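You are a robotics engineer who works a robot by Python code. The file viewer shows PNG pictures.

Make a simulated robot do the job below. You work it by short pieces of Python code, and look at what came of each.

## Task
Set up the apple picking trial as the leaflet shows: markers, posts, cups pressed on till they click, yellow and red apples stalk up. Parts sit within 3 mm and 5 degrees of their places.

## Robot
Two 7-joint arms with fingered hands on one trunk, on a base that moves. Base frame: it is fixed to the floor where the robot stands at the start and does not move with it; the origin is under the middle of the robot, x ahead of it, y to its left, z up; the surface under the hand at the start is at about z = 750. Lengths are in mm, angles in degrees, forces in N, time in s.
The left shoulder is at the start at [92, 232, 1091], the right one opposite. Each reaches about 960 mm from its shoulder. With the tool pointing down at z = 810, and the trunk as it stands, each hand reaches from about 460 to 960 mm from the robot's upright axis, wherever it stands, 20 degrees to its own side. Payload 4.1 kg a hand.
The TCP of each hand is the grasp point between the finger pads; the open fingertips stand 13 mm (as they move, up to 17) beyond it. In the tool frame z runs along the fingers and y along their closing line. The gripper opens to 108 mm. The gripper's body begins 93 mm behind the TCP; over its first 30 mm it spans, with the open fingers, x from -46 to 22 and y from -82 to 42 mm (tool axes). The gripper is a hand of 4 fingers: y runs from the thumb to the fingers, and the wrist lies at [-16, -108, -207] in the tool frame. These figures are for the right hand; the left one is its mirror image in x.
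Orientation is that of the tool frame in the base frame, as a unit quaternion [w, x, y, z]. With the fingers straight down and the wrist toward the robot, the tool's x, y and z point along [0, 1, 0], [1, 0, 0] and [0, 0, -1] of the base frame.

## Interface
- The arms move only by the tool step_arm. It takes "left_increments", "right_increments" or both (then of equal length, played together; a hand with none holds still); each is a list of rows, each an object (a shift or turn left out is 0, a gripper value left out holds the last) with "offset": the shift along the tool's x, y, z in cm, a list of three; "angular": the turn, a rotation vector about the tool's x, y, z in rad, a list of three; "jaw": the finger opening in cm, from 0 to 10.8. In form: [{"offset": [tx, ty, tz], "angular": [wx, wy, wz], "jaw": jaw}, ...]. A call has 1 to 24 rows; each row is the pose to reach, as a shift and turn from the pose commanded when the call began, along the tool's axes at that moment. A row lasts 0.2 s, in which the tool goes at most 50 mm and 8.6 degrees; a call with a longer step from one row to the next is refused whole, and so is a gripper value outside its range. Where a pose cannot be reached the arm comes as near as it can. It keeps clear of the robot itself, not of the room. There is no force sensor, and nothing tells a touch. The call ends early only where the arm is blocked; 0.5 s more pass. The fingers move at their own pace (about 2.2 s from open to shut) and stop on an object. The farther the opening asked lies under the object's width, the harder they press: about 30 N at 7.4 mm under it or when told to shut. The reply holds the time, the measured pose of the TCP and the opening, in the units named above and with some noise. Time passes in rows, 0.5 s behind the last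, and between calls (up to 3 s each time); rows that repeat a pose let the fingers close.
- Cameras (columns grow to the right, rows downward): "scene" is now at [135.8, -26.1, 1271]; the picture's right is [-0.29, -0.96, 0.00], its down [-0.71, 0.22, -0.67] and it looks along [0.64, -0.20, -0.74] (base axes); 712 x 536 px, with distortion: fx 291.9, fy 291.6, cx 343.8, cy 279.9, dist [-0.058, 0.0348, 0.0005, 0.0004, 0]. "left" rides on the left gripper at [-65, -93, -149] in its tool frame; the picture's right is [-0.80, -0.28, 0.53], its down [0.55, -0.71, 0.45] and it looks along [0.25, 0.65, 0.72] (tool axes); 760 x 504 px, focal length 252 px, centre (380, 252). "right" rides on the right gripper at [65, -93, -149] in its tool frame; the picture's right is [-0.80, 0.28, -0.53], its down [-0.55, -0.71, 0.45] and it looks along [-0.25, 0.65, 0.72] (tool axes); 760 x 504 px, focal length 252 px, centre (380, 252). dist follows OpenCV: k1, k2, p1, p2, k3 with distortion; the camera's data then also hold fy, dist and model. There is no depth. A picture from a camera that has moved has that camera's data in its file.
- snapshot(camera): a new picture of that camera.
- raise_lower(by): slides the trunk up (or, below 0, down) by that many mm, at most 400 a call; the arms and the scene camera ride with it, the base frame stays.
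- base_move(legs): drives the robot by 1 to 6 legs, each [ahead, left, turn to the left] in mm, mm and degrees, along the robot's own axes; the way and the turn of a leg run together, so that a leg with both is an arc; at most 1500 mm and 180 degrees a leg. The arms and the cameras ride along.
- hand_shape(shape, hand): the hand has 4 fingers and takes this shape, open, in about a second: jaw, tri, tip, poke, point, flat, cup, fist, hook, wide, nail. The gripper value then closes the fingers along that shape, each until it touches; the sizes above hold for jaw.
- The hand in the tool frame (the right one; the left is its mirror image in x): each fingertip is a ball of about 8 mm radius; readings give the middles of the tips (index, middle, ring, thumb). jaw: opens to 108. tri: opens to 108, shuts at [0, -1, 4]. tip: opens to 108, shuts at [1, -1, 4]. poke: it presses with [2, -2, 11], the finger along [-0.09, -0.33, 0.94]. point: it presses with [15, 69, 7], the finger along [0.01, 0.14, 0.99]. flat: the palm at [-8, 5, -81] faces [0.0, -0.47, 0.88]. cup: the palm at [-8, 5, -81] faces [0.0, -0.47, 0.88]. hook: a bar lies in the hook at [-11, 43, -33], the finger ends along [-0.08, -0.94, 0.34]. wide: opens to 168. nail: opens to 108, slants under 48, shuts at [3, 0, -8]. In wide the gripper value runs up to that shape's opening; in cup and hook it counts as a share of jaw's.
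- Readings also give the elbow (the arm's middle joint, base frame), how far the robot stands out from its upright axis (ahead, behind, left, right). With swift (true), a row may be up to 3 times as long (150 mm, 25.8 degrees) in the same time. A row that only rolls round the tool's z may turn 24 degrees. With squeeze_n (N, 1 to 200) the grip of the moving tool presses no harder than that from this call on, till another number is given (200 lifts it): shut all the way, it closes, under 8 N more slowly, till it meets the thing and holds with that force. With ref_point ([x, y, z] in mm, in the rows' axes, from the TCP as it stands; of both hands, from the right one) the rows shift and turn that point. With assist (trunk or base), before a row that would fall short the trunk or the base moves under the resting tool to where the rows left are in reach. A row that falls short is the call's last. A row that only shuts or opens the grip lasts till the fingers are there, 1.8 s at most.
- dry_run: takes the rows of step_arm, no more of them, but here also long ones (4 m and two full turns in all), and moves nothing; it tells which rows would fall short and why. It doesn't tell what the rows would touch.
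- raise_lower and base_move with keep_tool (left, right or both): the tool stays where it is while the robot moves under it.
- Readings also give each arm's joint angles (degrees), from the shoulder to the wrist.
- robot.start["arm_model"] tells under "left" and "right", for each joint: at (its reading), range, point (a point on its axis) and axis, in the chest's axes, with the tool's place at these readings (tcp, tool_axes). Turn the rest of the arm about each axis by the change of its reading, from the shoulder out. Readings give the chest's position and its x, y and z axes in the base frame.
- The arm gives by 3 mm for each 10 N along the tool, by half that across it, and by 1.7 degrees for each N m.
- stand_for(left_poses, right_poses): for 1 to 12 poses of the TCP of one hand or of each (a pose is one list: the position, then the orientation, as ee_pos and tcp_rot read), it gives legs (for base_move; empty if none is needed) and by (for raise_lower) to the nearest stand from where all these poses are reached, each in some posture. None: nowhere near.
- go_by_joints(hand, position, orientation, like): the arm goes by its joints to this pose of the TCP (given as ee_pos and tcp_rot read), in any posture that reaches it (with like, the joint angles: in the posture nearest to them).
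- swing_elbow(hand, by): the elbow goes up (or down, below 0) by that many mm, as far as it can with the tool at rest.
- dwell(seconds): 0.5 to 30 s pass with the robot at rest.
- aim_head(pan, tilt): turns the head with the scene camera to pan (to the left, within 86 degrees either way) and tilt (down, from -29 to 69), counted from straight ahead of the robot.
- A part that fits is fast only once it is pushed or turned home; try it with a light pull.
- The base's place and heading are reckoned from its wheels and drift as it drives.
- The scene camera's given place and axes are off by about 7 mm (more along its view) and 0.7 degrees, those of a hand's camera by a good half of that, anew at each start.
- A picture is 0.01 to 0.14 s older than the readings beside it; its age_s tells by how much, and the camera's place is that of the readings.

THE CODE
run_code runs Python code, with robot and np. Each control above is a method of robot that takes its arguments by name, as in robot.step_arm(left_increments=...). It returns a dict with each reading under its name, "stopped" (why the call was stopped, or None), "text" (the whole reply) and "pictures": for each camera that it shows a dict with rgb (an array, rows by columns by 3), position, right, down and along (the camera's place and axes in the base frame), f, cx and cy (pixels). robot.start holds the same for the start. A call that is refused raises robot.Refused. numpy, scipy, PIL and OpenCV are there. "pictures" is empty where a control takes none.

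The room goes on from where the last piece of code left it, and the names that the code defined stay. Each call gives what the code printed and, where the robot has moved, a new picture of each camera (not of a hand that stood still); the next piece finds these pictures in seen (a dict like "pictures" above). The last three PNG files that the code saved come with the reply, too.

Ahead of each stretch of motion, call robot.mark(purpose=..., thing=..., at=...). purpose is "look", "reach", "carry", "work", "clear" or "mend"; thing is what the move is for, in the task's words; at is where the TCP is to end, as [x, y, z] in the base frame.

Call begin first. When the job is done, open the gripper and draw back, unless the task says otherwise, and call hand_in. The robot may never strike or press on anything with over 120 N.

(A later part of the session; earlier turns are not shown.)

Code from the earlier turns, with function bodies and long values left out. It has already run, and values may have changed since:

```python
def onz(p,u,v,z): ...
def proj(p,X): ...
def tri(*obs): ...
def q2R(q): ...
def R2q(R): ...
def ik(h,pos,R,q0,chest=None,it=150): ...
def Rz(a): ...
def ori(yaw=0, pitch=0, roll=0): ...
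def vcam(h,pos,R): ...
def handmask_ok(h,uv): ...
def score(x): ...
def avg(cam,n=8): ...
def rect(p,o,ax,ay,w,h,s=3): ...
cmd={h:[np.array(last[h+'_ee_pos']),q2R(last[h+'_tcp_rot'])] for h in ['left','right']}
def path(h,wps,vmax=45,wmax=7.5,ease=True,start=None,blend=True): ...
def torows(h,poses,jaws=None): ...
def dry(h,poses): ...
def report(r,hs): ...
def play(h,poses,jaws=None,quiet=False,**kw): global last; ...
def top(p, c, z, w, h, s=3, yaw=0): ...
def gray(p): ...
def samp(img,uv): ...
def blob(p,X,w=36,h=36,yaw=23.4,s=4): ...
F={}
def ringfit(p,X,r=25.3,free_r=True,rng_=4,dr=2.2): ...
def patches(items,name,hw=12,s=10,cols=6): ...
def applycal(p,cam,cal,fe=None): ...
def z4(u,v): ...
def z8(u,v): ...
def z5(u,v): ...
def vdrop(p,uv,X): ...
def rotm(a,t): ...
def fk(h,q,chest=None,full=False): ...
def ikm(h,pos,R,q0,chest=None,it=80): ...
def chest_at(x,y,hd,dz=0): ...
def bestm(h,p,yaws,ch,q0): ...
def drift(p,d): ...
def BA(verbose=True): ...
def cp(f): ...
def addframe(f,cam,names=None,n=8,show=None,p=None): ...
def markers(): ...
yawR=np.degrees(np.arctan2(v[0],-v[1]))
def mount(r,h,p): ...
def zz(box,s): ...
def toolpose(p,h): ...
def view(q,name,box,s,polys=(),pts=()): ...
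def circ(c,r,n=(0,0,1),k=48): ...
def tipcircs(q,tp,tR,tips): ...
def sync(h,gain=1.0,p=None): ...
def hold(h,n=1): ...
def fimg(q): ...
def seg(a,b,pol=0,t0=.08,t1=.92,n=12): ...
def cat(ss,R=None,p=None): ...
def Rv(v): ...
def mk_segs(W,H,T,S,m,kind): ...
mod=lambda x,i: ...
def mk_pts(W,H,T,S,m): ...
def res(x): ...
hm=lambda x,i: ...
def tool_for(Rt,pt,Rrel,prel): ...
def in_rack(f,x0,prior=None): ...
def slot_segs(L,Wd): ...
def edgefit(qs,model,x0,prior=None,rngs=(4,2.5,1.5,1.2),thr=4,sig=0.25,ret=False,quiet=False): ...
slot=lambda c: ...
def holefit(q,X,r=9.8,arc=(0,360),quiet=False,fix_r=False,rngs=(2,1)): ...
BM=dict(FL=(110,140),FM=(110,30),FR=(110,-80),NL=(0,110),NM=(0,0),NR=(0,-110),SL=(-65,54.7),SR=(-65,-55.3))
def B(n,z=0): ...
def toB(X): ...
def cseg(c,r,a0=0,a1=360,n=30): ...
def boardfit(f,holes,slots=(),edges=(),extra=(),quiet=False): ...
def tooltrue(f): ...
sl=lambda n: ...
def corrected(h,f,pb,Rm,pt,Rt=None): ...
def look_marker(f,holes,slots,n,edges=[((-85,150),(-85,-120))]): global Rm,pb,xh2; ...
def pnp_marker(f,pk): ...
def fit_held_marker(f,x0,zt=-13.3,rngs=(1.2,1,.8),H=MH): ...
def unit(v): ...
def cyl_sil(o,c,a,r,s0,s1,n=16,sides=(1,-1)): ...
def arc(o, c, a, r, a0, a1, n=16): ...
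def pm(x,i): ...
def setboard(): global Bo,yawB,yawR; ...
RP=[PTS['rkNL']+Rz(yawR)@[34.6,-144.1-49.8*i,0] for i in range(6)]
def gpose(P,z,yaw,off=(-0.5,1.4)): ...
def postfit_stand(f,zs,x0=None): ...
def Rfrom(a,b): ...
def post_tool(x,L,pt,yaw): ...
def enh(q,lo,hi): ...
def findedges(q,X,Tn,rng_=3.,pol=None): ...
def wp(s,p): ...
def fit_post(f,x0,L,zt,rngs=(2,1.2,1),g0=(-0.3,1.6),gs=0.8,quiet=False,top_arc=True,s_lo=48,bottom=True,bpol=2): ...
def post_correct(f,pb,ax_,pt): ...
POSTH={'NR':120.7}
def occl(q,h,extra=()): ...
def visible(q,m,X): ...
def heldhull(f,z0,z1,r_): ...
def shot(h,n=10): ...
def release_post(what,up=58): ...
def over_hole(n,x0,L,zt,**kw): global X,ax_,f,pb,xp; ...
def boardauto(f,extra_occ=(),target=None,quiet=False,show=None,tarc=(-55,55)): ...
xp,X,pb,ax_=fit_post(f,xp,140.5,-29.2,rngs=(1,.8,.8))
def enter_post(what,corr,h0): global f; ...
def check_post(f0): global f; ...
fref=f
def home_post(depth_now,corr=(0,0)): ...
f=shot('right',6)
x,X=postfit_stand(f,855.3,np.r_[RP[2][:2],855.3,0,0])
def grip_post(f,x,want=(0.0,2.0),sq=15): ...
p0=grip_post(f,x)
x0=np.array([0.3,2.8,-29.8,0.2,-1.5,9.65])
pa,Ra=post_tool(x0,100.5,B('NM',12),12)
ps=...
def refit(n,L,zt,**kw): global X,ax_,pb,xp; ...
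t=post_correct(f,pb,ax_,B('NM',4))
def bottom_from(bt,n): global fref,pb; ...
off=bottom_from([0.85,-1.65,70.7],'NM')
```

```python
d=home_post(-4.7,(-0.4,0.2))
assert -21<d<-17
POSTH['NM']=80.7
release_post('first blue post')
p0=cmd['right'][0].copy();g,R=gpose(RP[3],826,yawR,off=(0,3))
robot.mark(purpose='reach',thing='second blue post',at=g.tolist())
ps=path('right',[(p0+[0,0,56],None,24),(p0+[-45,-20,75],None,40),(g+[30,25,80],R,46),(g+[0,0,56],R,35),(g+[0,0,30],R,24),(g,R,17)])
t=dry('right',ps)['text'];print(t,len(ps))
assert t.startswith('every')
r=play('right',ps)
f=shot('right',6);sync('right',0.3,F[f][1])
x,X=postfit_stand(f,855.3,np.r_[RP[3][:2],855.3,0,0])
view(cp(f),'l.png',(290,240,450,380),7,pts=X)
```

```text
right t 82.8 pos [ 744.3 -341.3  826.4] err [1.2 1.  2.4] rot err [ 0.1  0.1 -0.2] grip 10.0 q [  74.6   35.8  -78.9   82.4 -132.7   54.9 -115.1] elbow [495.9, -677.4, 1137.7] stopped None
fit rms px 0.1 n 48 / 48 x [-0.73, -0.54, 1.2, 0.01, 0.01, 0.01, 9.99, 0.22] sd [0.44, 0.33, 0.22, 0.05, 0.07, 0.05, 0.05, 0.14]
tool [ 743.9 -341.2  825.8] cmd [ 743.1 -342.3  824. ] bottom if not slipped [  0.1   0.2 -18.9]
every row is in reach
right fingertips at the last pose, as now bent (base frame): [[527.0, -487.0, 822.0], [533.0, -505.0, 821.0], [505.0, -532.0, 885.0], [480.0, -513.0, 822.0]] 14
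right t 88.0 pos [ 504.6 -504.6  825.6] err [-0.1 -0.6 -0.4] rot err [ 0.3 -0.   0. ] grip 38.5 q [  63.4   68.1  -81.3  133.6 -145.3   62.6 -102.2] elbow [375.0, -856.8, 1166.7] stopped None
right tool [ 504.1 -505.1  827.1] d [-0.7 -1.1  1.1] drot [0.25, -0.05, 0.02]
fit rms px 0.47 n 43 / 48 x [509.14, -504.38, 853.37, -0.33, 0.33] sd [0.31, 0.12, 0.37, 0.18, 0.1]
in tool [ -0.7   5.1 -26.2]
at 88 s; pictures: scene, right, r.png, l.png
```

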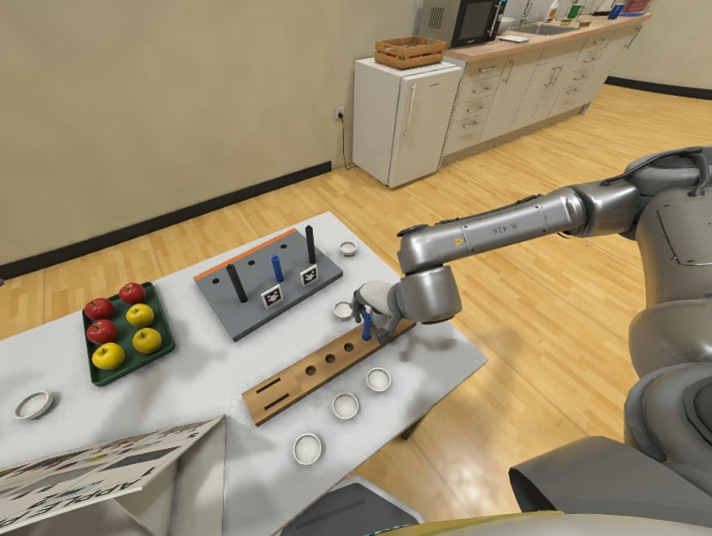

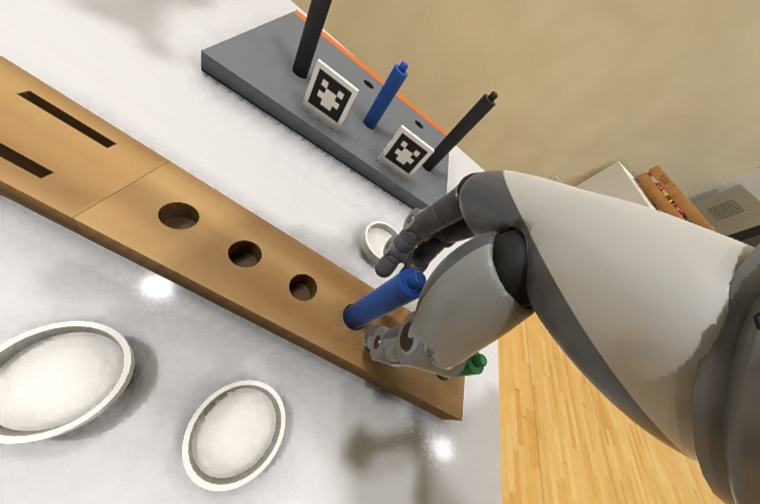

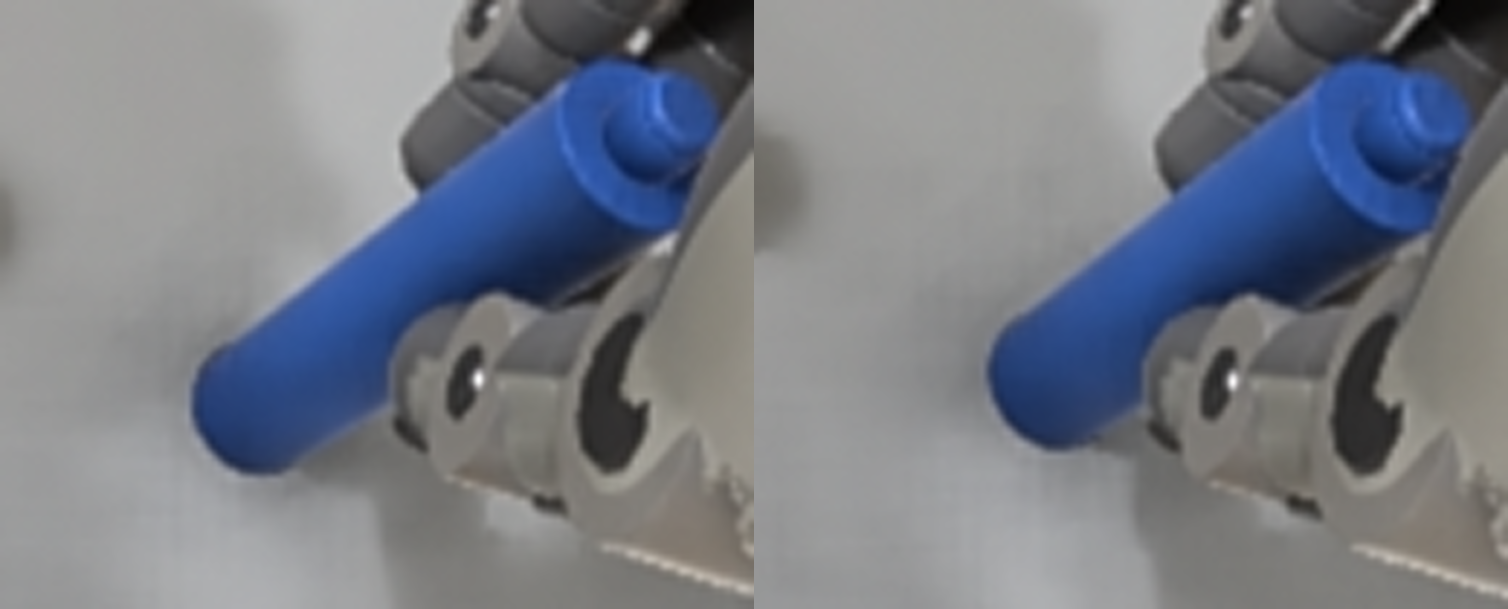

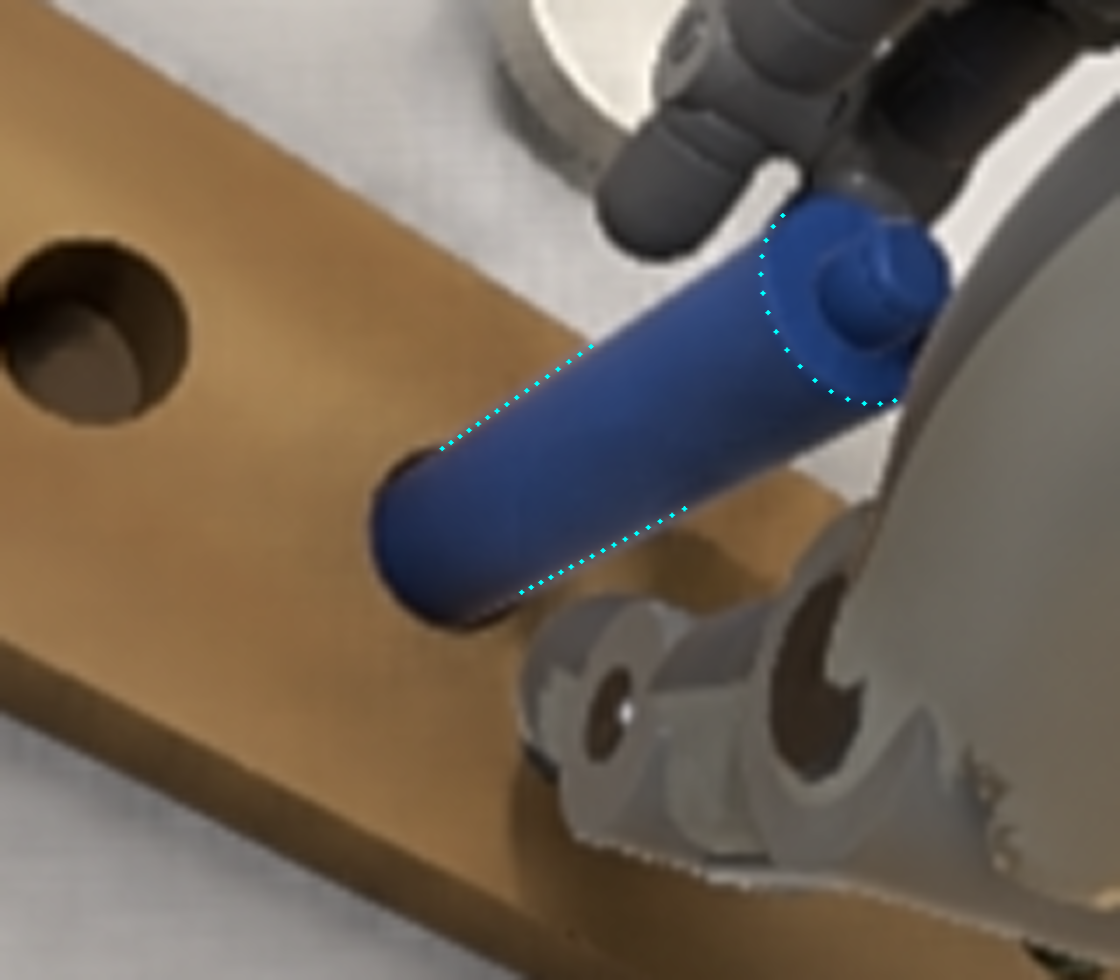

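```python
def atz(f,c,z):
    o=cp(f)['position'];return o+(c-o)*(z-o[2])/(c[2]-o[2])
c=atz(f,x[:3],855.5);tp,tR=tooltrue(f);print(tR.T@(c-tp))
p0=grip_post(f,c)
x0=np.array([1.5,3.2,-29.3,-0.3,-2.3,9.65])
pa,Ra=post_tool(x0,100.5,B('FL',13),8)
robot.mark(purpose='carry',thing='second blue post',at=pa.tolist())
ps=path('right',[(p0+[0,0,24],None,9),(p0+[5,4,50],None,20),(np.array([640,-340,990.]),None,46),(np.array([745,-215,995.]),Ra,46),(pa+[-8,-8,100],Ra,40),(pa+[0,0,45],None,35),(pa,Ra,20)])
t=dry('right',ps)['text'];print(t,len(ps));assert t.startswith('every')
r=play('right',ps)
over_hole('FL',x0,100.5,-29.3,bpol=0,rngs=(3,1.5,1),s_lo=45,gs=1.5)
```

```text
[  0.6   3.4 -28.4]
right t 89.8 pos [ 505.6 -502.9  827. ] err [-0.1  0.5  0.7] rot err [ 0.2 -0.   0. ] grip 10.6 q [  63.5   67.8  -81.2  133.4 -145.2   62.8 -102.2] elbow [375.8, -857.3, 1164.7] stopped None
[[10.7, 12.3, 3.0], [-10.0, 11.8, 4.1], [-26.8, -6.9, -64.8], [0.0, -13.8, 2.8]]
every row is in reach
right fingertips at the last pose, as now bent (base frame): [[802.0, -155.0, 854.0], [804.0, -175.0, 854.0], [785.0, -196.0, 922.0], [777.0, -169.0, 854.0]] 20
right t 94.3 pos [ 791.6 -167.8  856.9] err [ 1.1  0.5 -1.3] rot err [-0.  -0.1 -0. ] grip 10.5 q [  85.     8.   -78.5   46.9 -125.8   56.8 -120.3] elbow [508.9, -477.3, 1147.8] stopped None
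right tool [ 792.1 -167.6  857. ] d [ 1.6  0.7 -1.1] drot [-0.09, -0.07, -0.05]
fit rms px 0.09 n 56 / 56 x [0.04, -0.75, 0.59, 0.05, -0.02, 0.03, 10.03, 0.14] sd [0.34, 0.25, 0.52, 0.06, 0.08, 0.04, 0.08, 0.12]
fit rms px 0.15 n 68 / 76 x [0.87, 2.66, -29.21, -0.4, -1.27, 9.42] sd [0.19, 0.3, 0.39, 0.07, 0.1, 0.05]
bottom in tool [0.18, 0.43, 71.26] on board [112.91, 139.3, 11.19] bottom leans (deg, board x,y) [0.96, -0.5]
offset from hole [2.91, -0.7, 11.19]
at 94 s; pictures: scene, right, r.png
```

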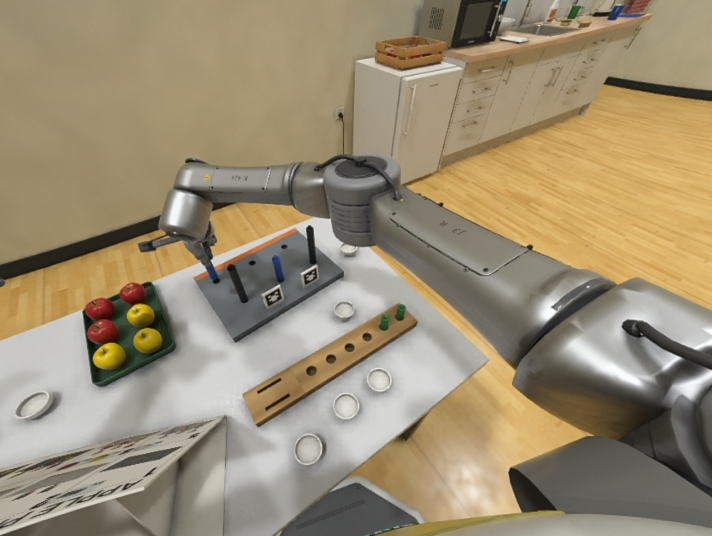

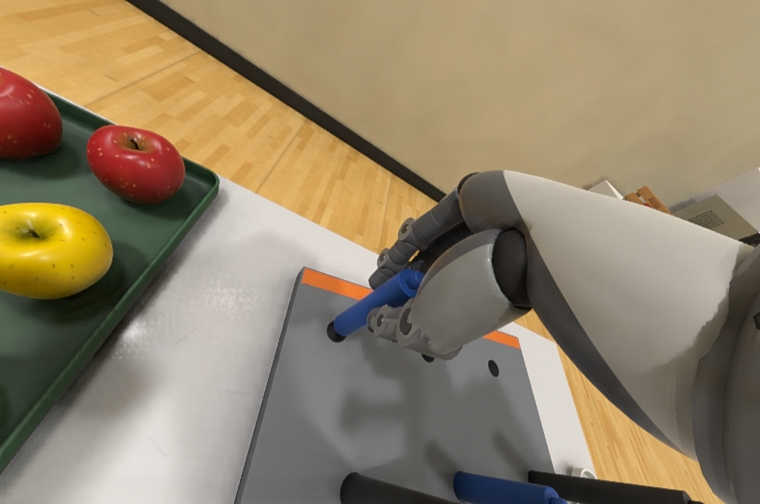

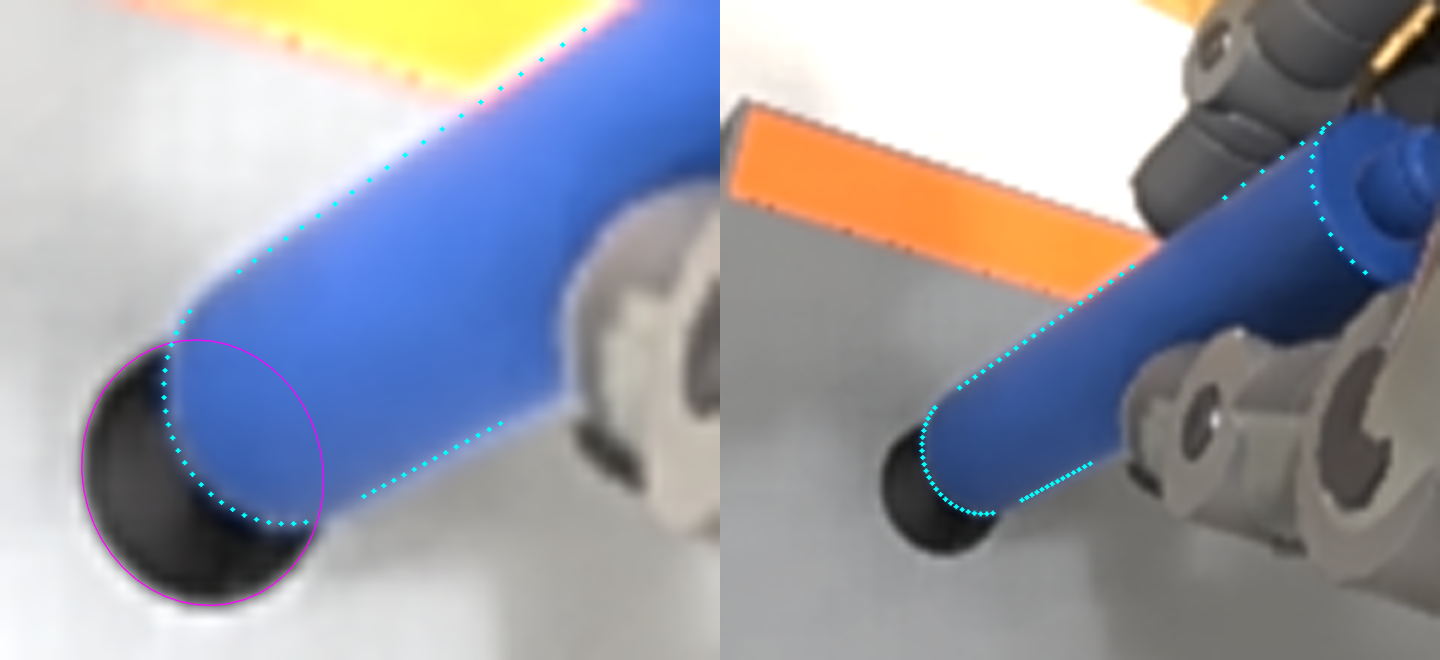

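```python
def to_mouth(n,bt,L,zt,hgt=4):
    global f
    tp,tR=tooltrue(f);t=post_correct(f,tp+tR@np.array(bt),ax_,B(n,hgt))
    play('right',path('right',[(*t,6)]))
    f=shot('right',14);sync('right',0.2,F[f][1]);q=boardauto(f,heldhull(f,zt,L+zt,13),n,tarc=(-35,35))
    off=bottom_from(bt,n);c=proj(q,pb)[0].astype(int)
    view(enh(q,5,160),'l.png',(c[0]-22,c[1]-32,c[0]+38,c[1]+23),12,[circ(B(n),10.1),(circ(pb,9.9),(0,255,255))]);return off
off=to_mouth('FL',[-0.1,0.6,71.2],100.5,-29.3)
assert np.abs(off[:2]).max()<2.2 and 1.5<off[2]<7
enter_post('second blue post',-off[:2],off[2])
```

```text
right t 95.2 pos [ 789.1 -166.1  851.8] err [0.1 2.4 1.1] rot err [-0.  -0.3 -0.2] grip 10.5 q [  84.5    7.6  -78.3   46.1 -125.2   56.6 -121.1] elbow [506.0, -473.0, 1143.8] stopped None
right tool [ 789.1 -167.3  851.8] d [0.1 1.1 1.1] drot [-0.06, -0.27, -0.06]
fit rms px 0.11 n 56 / 56 x [-0.39, -0.22, 1.98, -0.02, -0.02, -0.02, 10.05, 0.12] sd [0.33, 0.28, 0.52, 0.06, 0.08, 0.04, 0.08, 0.12]
offset [-0.29, 0.54, 4.57]
right t 96.8 pos [ 790.9 -167.8  839.8] err [ 1.4  0.8 -1.1] rot err [-0.  -0.3 -0.2] grip 10.5 q [  83.7    7.   -78.7   44.9 -125.6   55.5 -121.3] elbow [503.5, -474.2, 1136.8] stopped None
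fit rms px 0.06 n 42 / 42 x [0.89, -1.55, 0.43, 0.02, -0.02, -0.03, 9.96, 0.12] sd [0.42, 0.34, 0.5, 0.06, 0.08, 0.06, 0.06, 0.13]
tool [ 790.9 -167.8  838.6] cmd [ 789.5 -168.6  840.9] bottom if not slipped [110.8 139.2  -6.6]
at 97 s; pictures: scene, right, l.png, r.png
```

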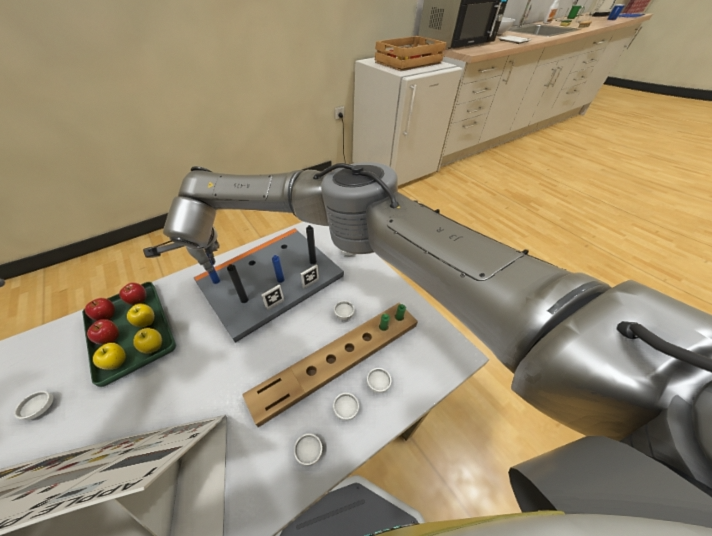

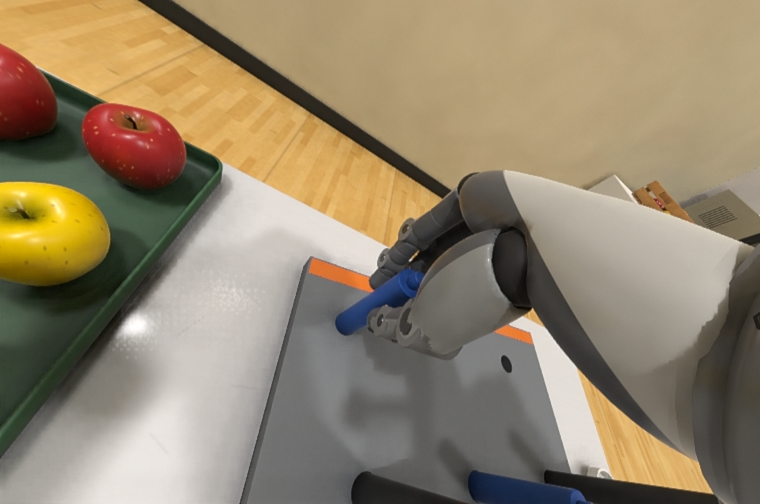

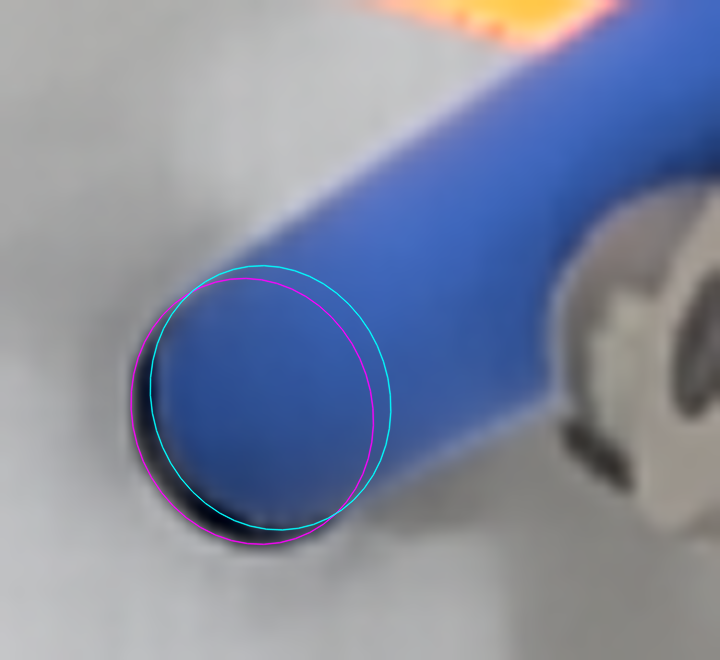

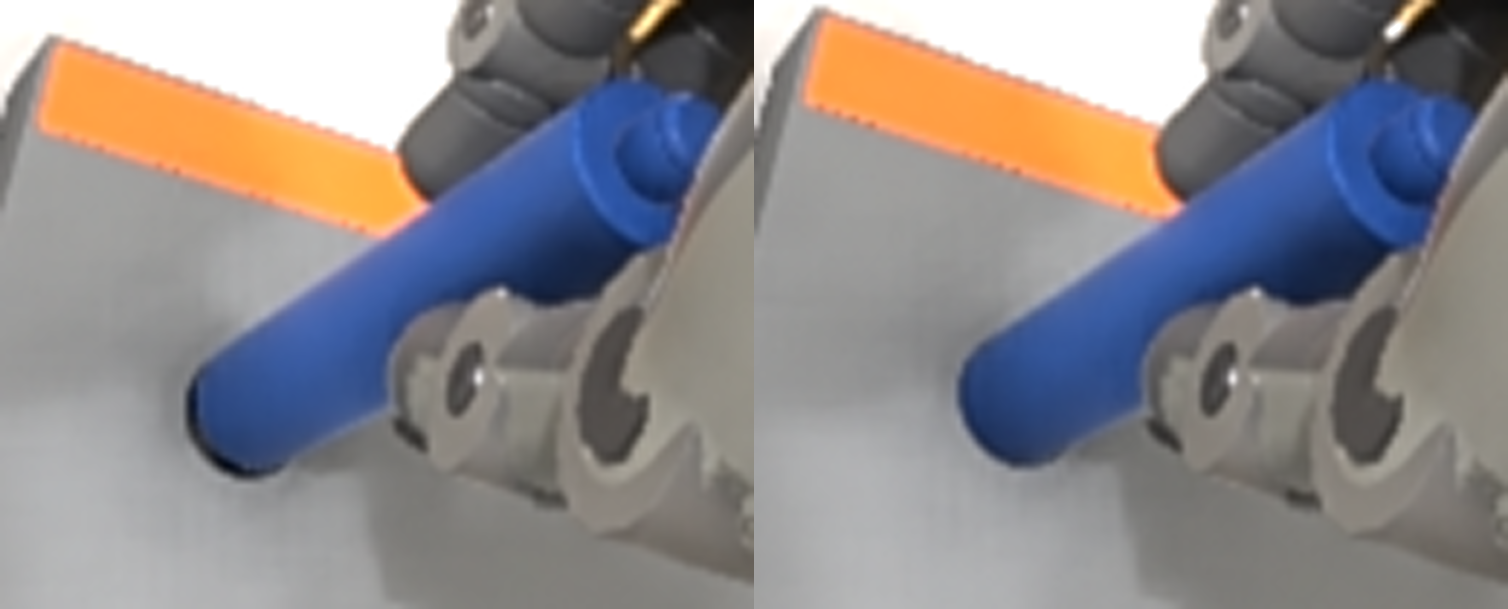

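```python
d=home_post(-6.6,(-0.7,0.5))
assert -21<d<-17
POSTH['FL']=80.7
release_post('second blue post',110)
p0=cmd['right'][0].copy();g,R=gpose(RP[4],800,yawR,off=(0,2.5))
robot.mark(purpose='reach',thing='first green post',at=g.tolist())
ps=path('right',[(p0+[0,0,56],None,24),(p0+[-10,-12,112],None,40),(np.array([690,-290,945.]),None,46),(g+[25,35,75],R,46),(g+[0,0,46],R,35),(g+[0,0,25],R,24),(g,R,16)])
t=dry('right',ps)['text'];print(t,len(ps))
assert t.startswith('every')
r=play('right',ps)
f=shot('right',6);sync('right',0.3,F[f][1])
def top_fit(f,c0,zs):
    q=cp(f);tp,tR=tooltrue(f);o=q['position'];a=np.array([0,0,1.])
    def m(x,i):
        c=np.r_[x[:2],zs]
        return cat([arc(o,c,a,x[2],-100,100,24)]+cyl_sil(o,c,a,x[2],-30,-3,n=8))
    x=edgefit([q],m,np.r_[c0[:2],9.8],rngs=(3,2,1),thr=2,prior=lambda x:(x[2]-9.8)/.2);c=np.r_[x[:2],zs];print('in tool',tR.T@(c-tp));return c,m(x,0)[0]
c,X=top_fit(f,RP[4],815.6)
view(cp(f),'l.png',(290,240,450,380),7,pts=X)
```

```text
right t 98.3 pos [ 789.1 -167.2  826.7] err [0.4 1.2 0.2] rot err [ 0.2 -0.4 -0. ] grip 10.5 q [  82.8    6.2  -79.2   43.7 -126.1   54.4 -121.1] elbow [503.5, -468.8, 1130.5] stopped None
fit rms px 0.1 n 44 / 44 x [1.02, -1.32, 0.42, 0.07, -0.0, -0.05, 9.94, 0.11] sd [0.4, 0.32, 0.49, 0.06, 0.08, 0.06, 0.06, 0.13]
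tool [ 790.1 -167.3  826.1] cmd [ 788.7 -168.4  826.5] bottom if not slipped [110.2 140.  -19.2]
every row is in reach
right fingertips at the last pose, as now bent (base frame): [[541.0, -535.0, 795.0], [547.0, -553.0, 795.0], [520.0, -579.0, 859.0], [496.0, -560.0, 796.0]] 18
right t 105.2 pos [ 520.6 -551.5  799. ] err [ 0.8  0.  -1. ] rot err [ 0.   0.  -0.1] grip 36.3 q [  61.5   73.1  -84.9  128.3 -147.3   52.4 -105.4] elbow [345.6, -884.4, 1172.5] stopped None
right tool [ 521.2 -552.   799.1] d [ 1.5 -0.5 -0.9] drot [-0.02, -0.06, -0.26]
fit rms px 0.46 n 37 / 40 x [522.44, -551.86, 9.77] sd [0.08, 0.04, 0.04]
in tool [ -0.2   1.2 -16.5]
at 105 s; pictures: scene, right, r.png, l.png
```

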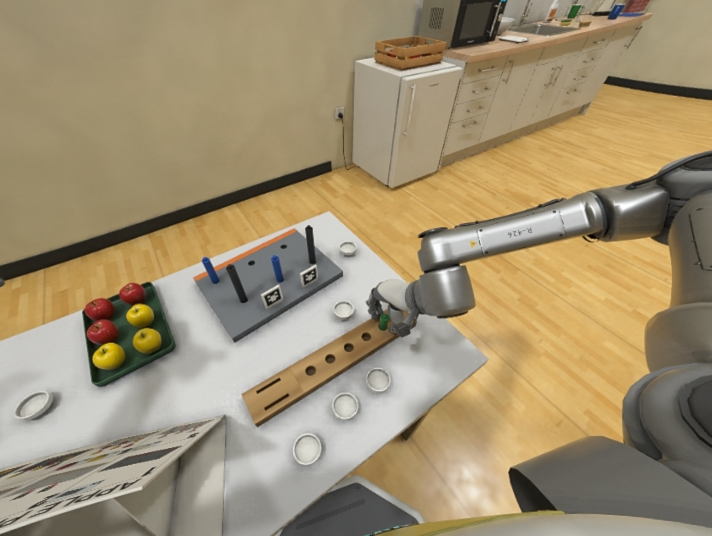

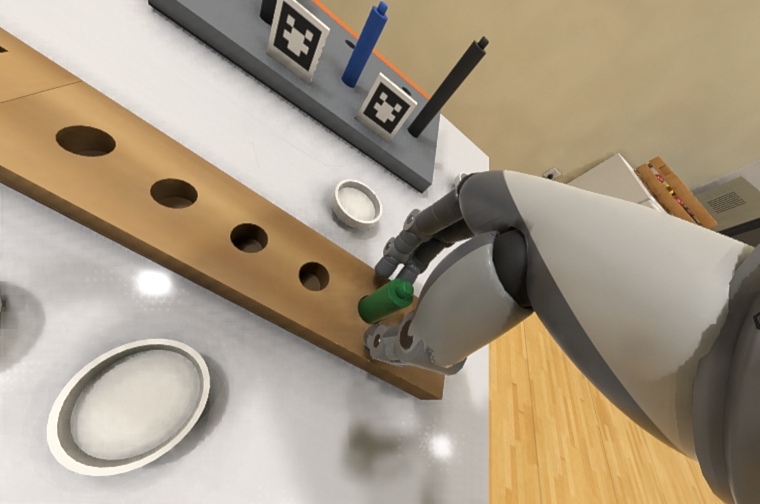

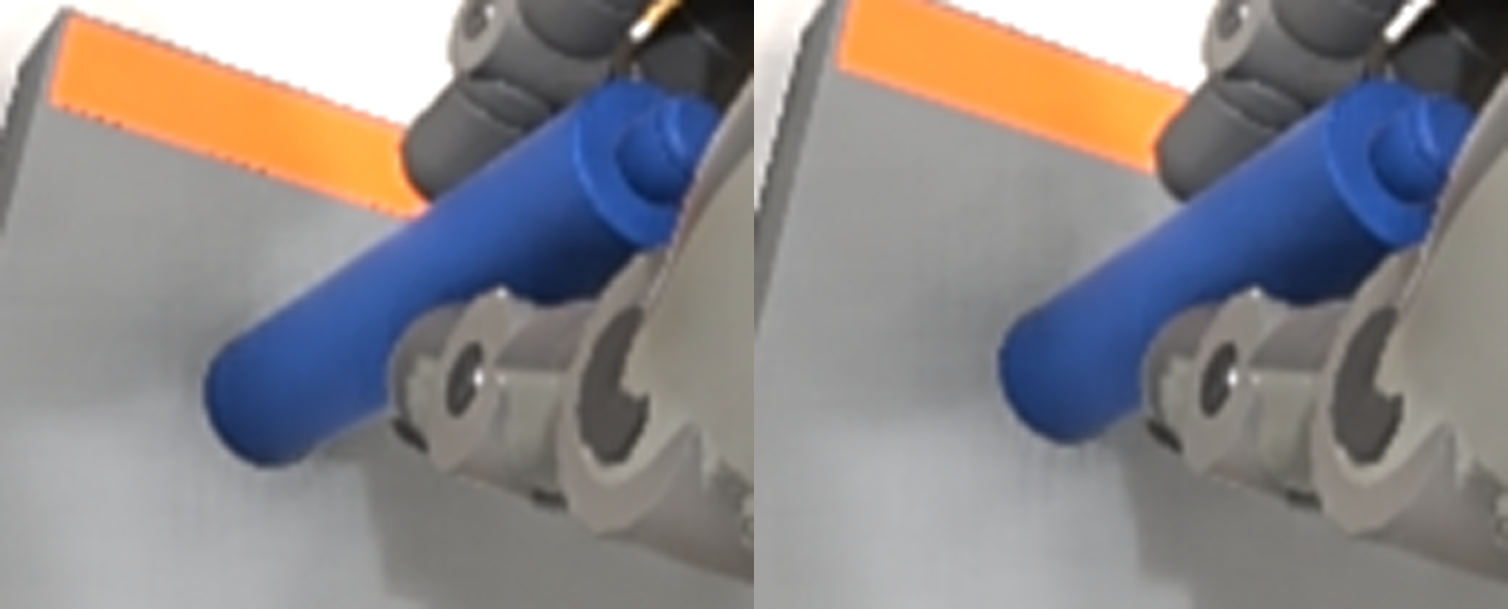

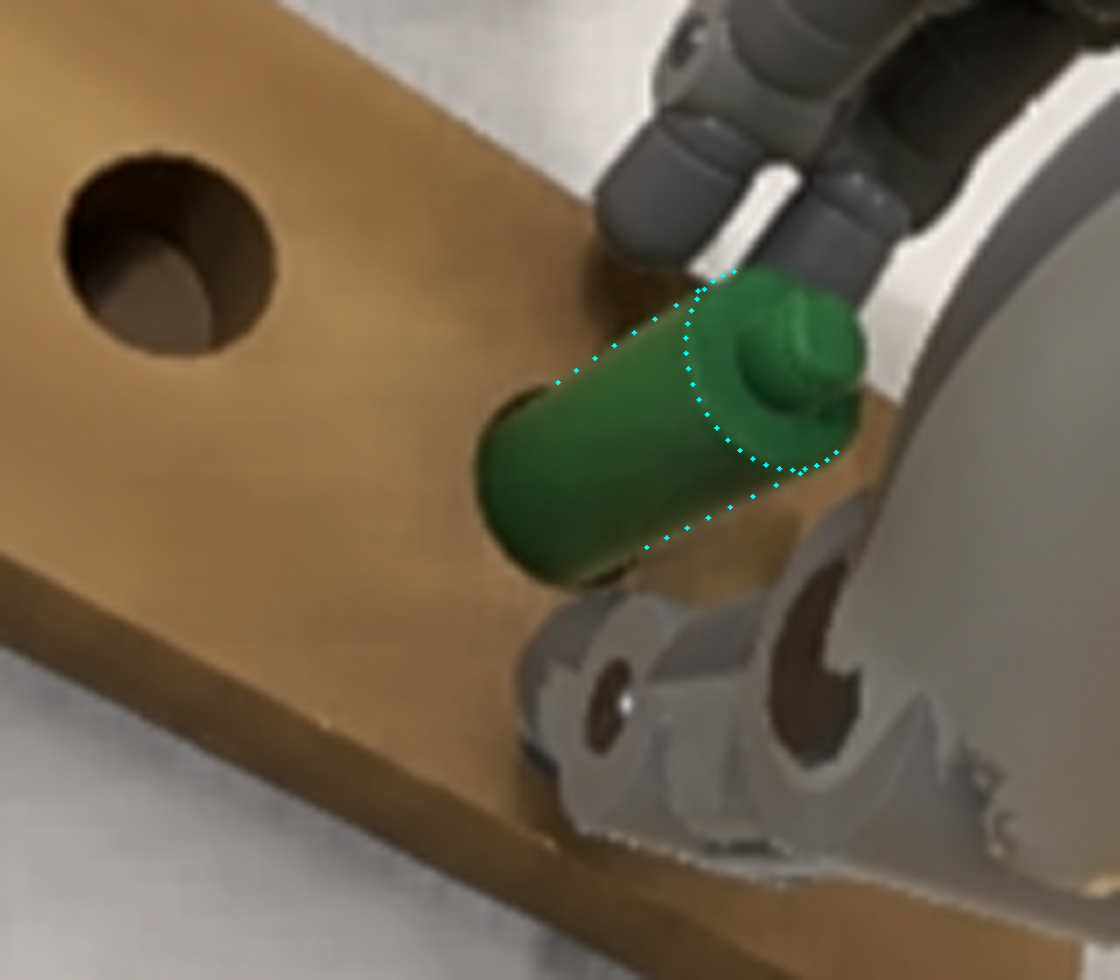

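```python
p0=grip_post(f,c)
x0=np.array([0.7,2.5,-16.2,-0.3,-1.5,9.6])
pa,Ra=post_tool(x0,60.5,B('FM',13),0)
robot.mark(purpose='carry',thing='first green post',at=pa.tolist())
ps=path('right',[(p0+[0,0,24],None,9),(p0+[5,4,50],None,20),(np.array([660,-425,950.]),None,46),(np.array([775,-320,960.]),Ra,46),(pa+[-8,-8,90],Ra,40),(pa+[0,0,45],None,35),(pa,Ra,20)])
t=dry('right',ps)['text'];print(t,len(ps));assert t.startswith('every')
r=play('right',ps)
over_hole('FM',x0,60.5,-16.2,bpol=0,rngs=(3,1.5,1),s_lo=45,gs=1.5)
```

```text
right t 107.3 pos [ 520.5 -551.5  799. ] err [ 1.   0.6 -0.7] rot err [ 0.   0.  -0.1] grip 11.3 q [  61.5   73.1  -84.9  128.3 -147.3   52.4 -105.4] elbow [345.6, -884.4, 1172.5] stopped None
[[9.6, 12.9, 5.5], [-9.0, 12.7, 4.0], [-26.8, -8.6, -64.1], [-0.4, -13.2, 2.9]]
every row is in reach
right fingertips at the last pose, as now bent (base frame): [[845.0, -257.0, 827.0], [845.0, -277.0, 827.0], [823.0, -295.0, 896.0], [818.0, -267.0, 828.0]] 19
right t 112.4 pos [ 831.9 -267.3  830. ] err [-1.   1.3 -1.3] rot err [-0.1 -0.2  0.2] grip 10.5 q [  81.7   15.4  -81.7   46.7 -124.2   53.9 -118.8] elbow [517.6, -531.2, 1142.0] stopped None
right tool [ 832.2 -269.2  829.6] d [-0.8 -0.6 -1.7] drot [-0.08, -0.11, 0.18]
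fit rms px 0.06 n 40 / 41 x [-0.06, -1.49, 0.11, 0.01, -0.0, -0.09, 10.1, 0.2] sd [0.33, 0.24, 0.26, 0.05, 0.09, 0.05, 0.07, 0.13]
fit rms px 0.19 n 63 / 76 x [0.73, 3.46, -16.29, -2.65, -2.05, 9.75] sd [0.18, 0.27, 0.39, 0.1, 0.14, 0.05]
bottom in tool [-2.06, 1.3, 44.11] on board [109.3, 28.71, 11.38] bottom leans (deg, board x,y) [-1.34, -2.07]
offset from hole [-0.7, -1.29, 11.38]
at 112 s; pictures: scene, right, r.png
```

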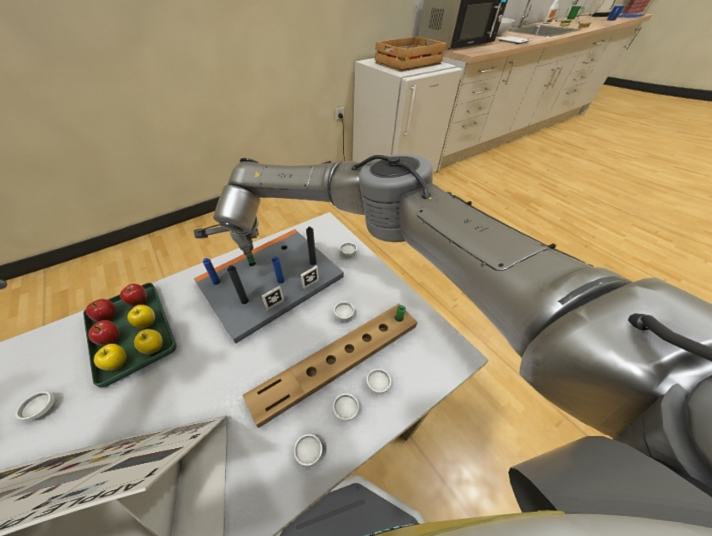

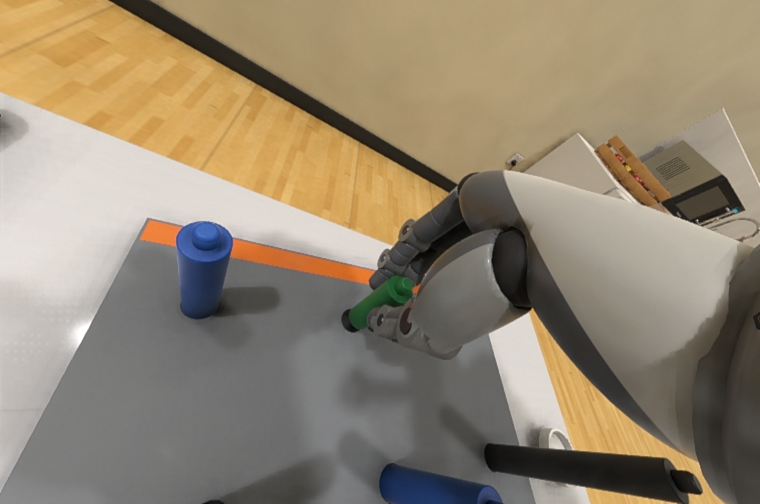

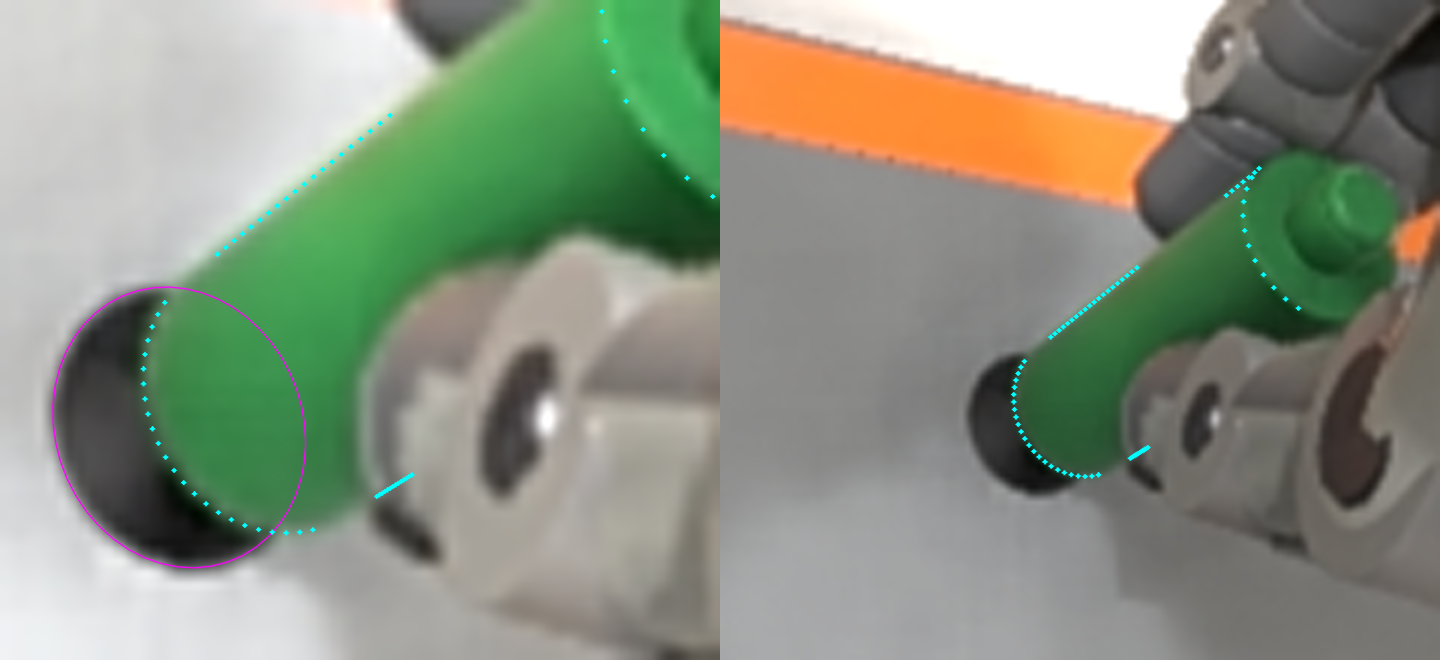

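```python
off=to_mouth('FM',[-2.0,1.55,44.1],60.5,-16.2)
assert np.abs(off[:2]).max()<2.2 and 1.5<off[2]<7
enter_post('first green post',-off[:2],off[2])
```

```text
right t 113.3 pos [ 830.  -268.4  822.8] err [-2.3  0.8 -0.8] rot err [0.  0.  0.1] grip 10.5 q [  80.5   16.5  -81.5   48.2 -124.8   51.8 -117. ] elbow [512.5, -540.2, 1138.1] stopped None
right tool [ 830.1 -269.   823.1] d [-2.2  0.2 -0.4] drot [-0.05, 0.09, 0.24]
fit rms px 0.07 n 42 / 42 x [-1.01, -1.08, 0.52, -0.03, 0.0, 0.02, 10.1, 0.19] sd [0.32, 0.25, 0.25, 0.05, 0.08, 0.05, 0.08, 0.14]
offset [-0.77, 0.52, 4.46]
right t 114.8 pos [ 832.8 -268.2  814.9] err [0.  1.2 1.4] rot err [ 0. -0.  0.] grip 10.5 q [  79.9   15.7  -81.5   46.5 -124.8   50.8 -117.7] elbow [512.5, -533.8, 1129.2] stopped None
fit rms px 0.09 n 16 / 16 x [-0.33, -0.21, 0.25, -0.01, 0.02, 0.03, 10.08, 0.15] sd [0.36, 0.49, 0.37, 0.08, 0.09, 0.06, 0.1, 0.15]
tool [ 833.  -268.5  814.4] cmd [ 832.8 -269.4  813.5] bottom if not slipped [110.9  29.2  -3.8]
at 115 s; pictures: scene, right, l.png, r.png
```

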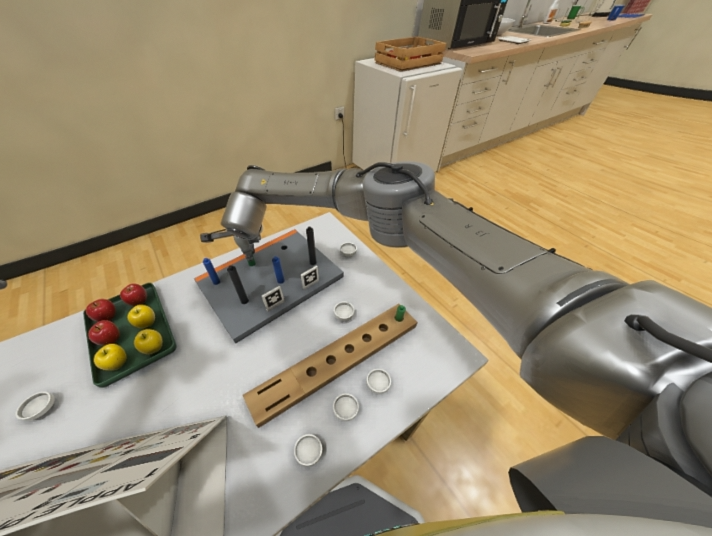

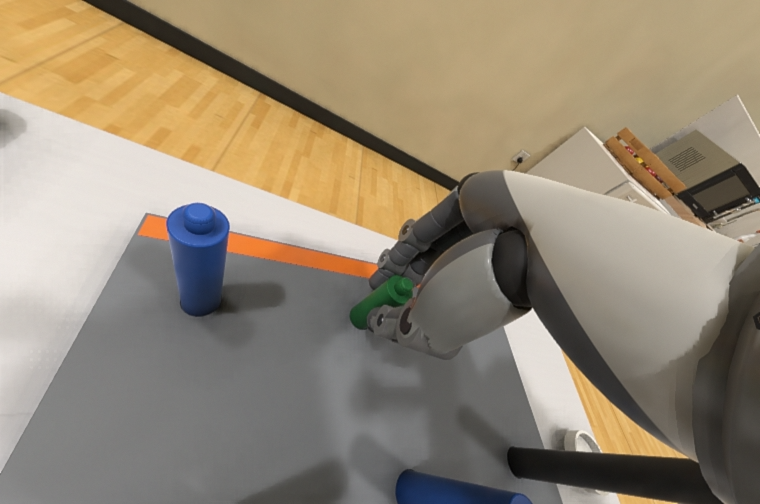

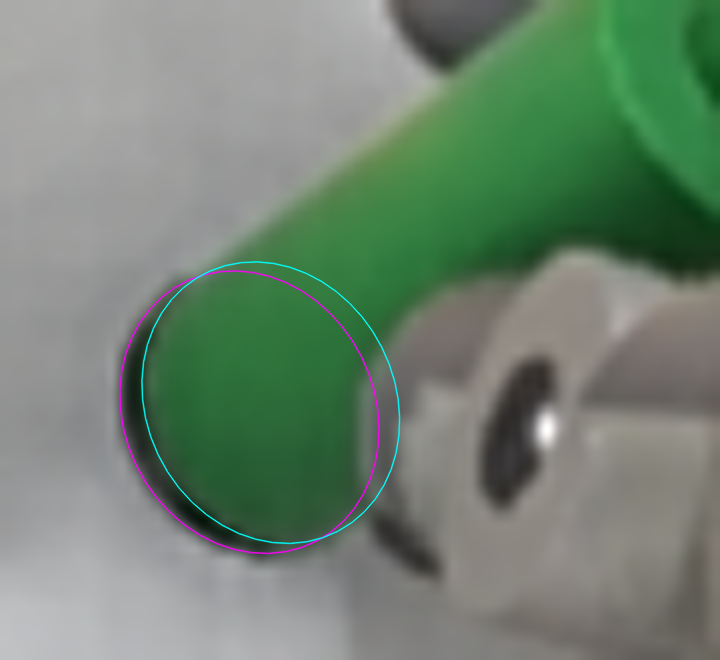

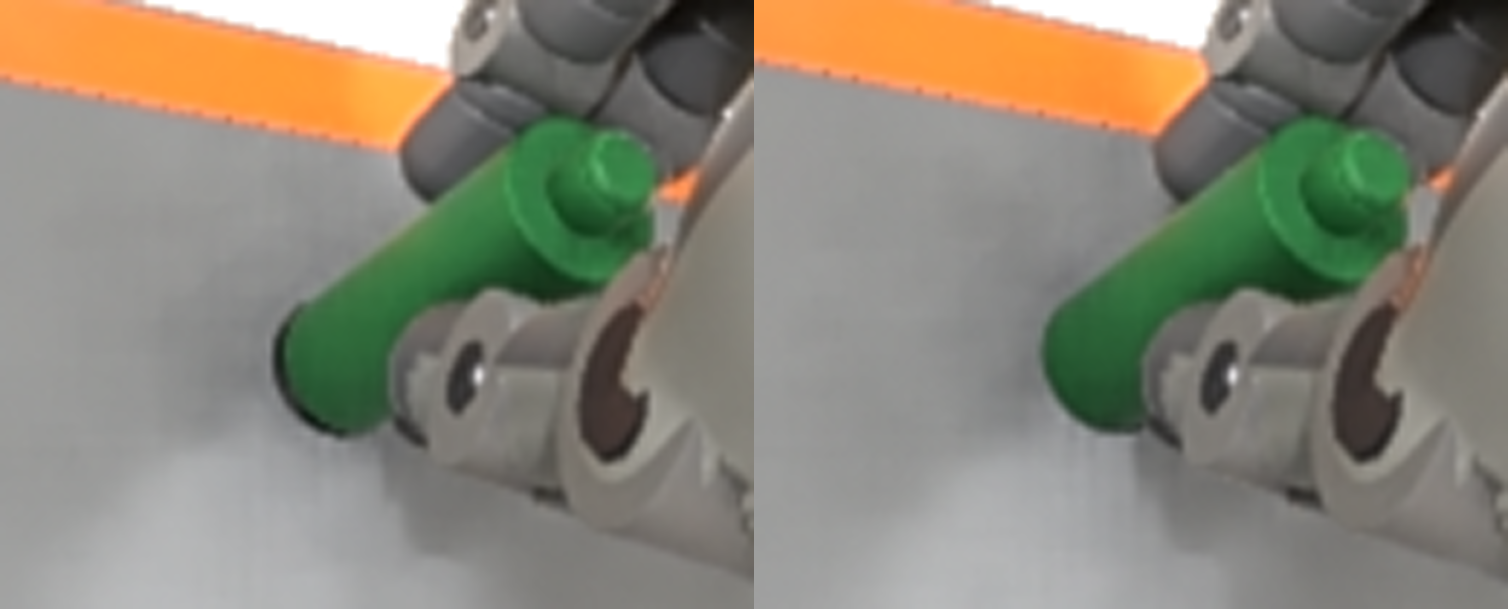

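```python
d=home_post(-4.6,(-0.7,0.5))
assert -21<d<-17
POSTH['FM']=40.7
release_post('first green post',135)
p0=cmd['right'][0].copy();g,R=gpose(RP[5],800,yawR,off=(0,2.5))
robot.mark(purpose='reach',thing='second green post',at=g.tolist())
ps=path('right',[(p0+[0,0,45],None,24),(p0+[-8,-8,130],None,44),(np.array([720,-395,940.]),None,46),(g+[25,28,75],R,46),(g+[0,0,46],R,35),(g+[0,0,25],R,24),(g,R,16)])
t=dry('right',ps)['text'];print(t,len(ps))
assert t.startswith('every')
r=play('right',ps)
f=shot('right',6);sync('right',0.3,F[f][1])
c,X=top_fit(f,RP[5],815.6)
view(cp(f),'l.png',(290,240,450,380),7,pts=X)
```

```text
right t 116.3 pos [ 832.2 -267.8  799.6] err [0.2 1.4 2.5] rot err [-0.  -0.1  0. ] grip 10.6 q [  78.9   14.4  -81.9   44.3 -125.4   49.3 -117.9] elbow [511.0, -531.2, 1118.3] stopped None
fit rms px 0.05 n 15 / 15 x [0.42, 0.09, -0.61, 0.02, -0.0, 0.01, 10.08, 0.14] sd [0.35, 0.48, 0.36, 0.08, 0.09, 0.06, 0.1, 0.15]
tool [ 832.9 -267.9  798.9] cmd [ 832.  -269.2  797.1] bottom if not slipped [111.   29.8 -19.2]
every row is in reach
right fingertips at the last pose, as now bent (base frame): [[556.0, -581.0, 796.0], [562.0, -599.0, 796.0], [536.0, -626.0, 861.0], [510.0, -608.0, 797.0]] 18
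right t 122.5 pos [ 534.5 -598.6  799.9] err [ 0.2  0.6 -0.1] rot err [ 0.2  0.  -0.1] grip 36.8 q [  63.1   78.8  -89.1  123.7 -144.6   41.9 -110.1] elbow [323.4, -898.5, 1201.5] stopped None
right tool [ 533.8 -599.8  798.8] d [-0.5 -0.7 -1.2] drot [0.32, 0.24, 0.0]
fit rms px 0.42 n 38 / 40 x [534.93, -599.54, 9.68] sd [0.08, 0.04, 0.04]
in tool [  0.1   1.1 -16.8]
at 123 s; pictures: scene, right, r.png, l.png
```

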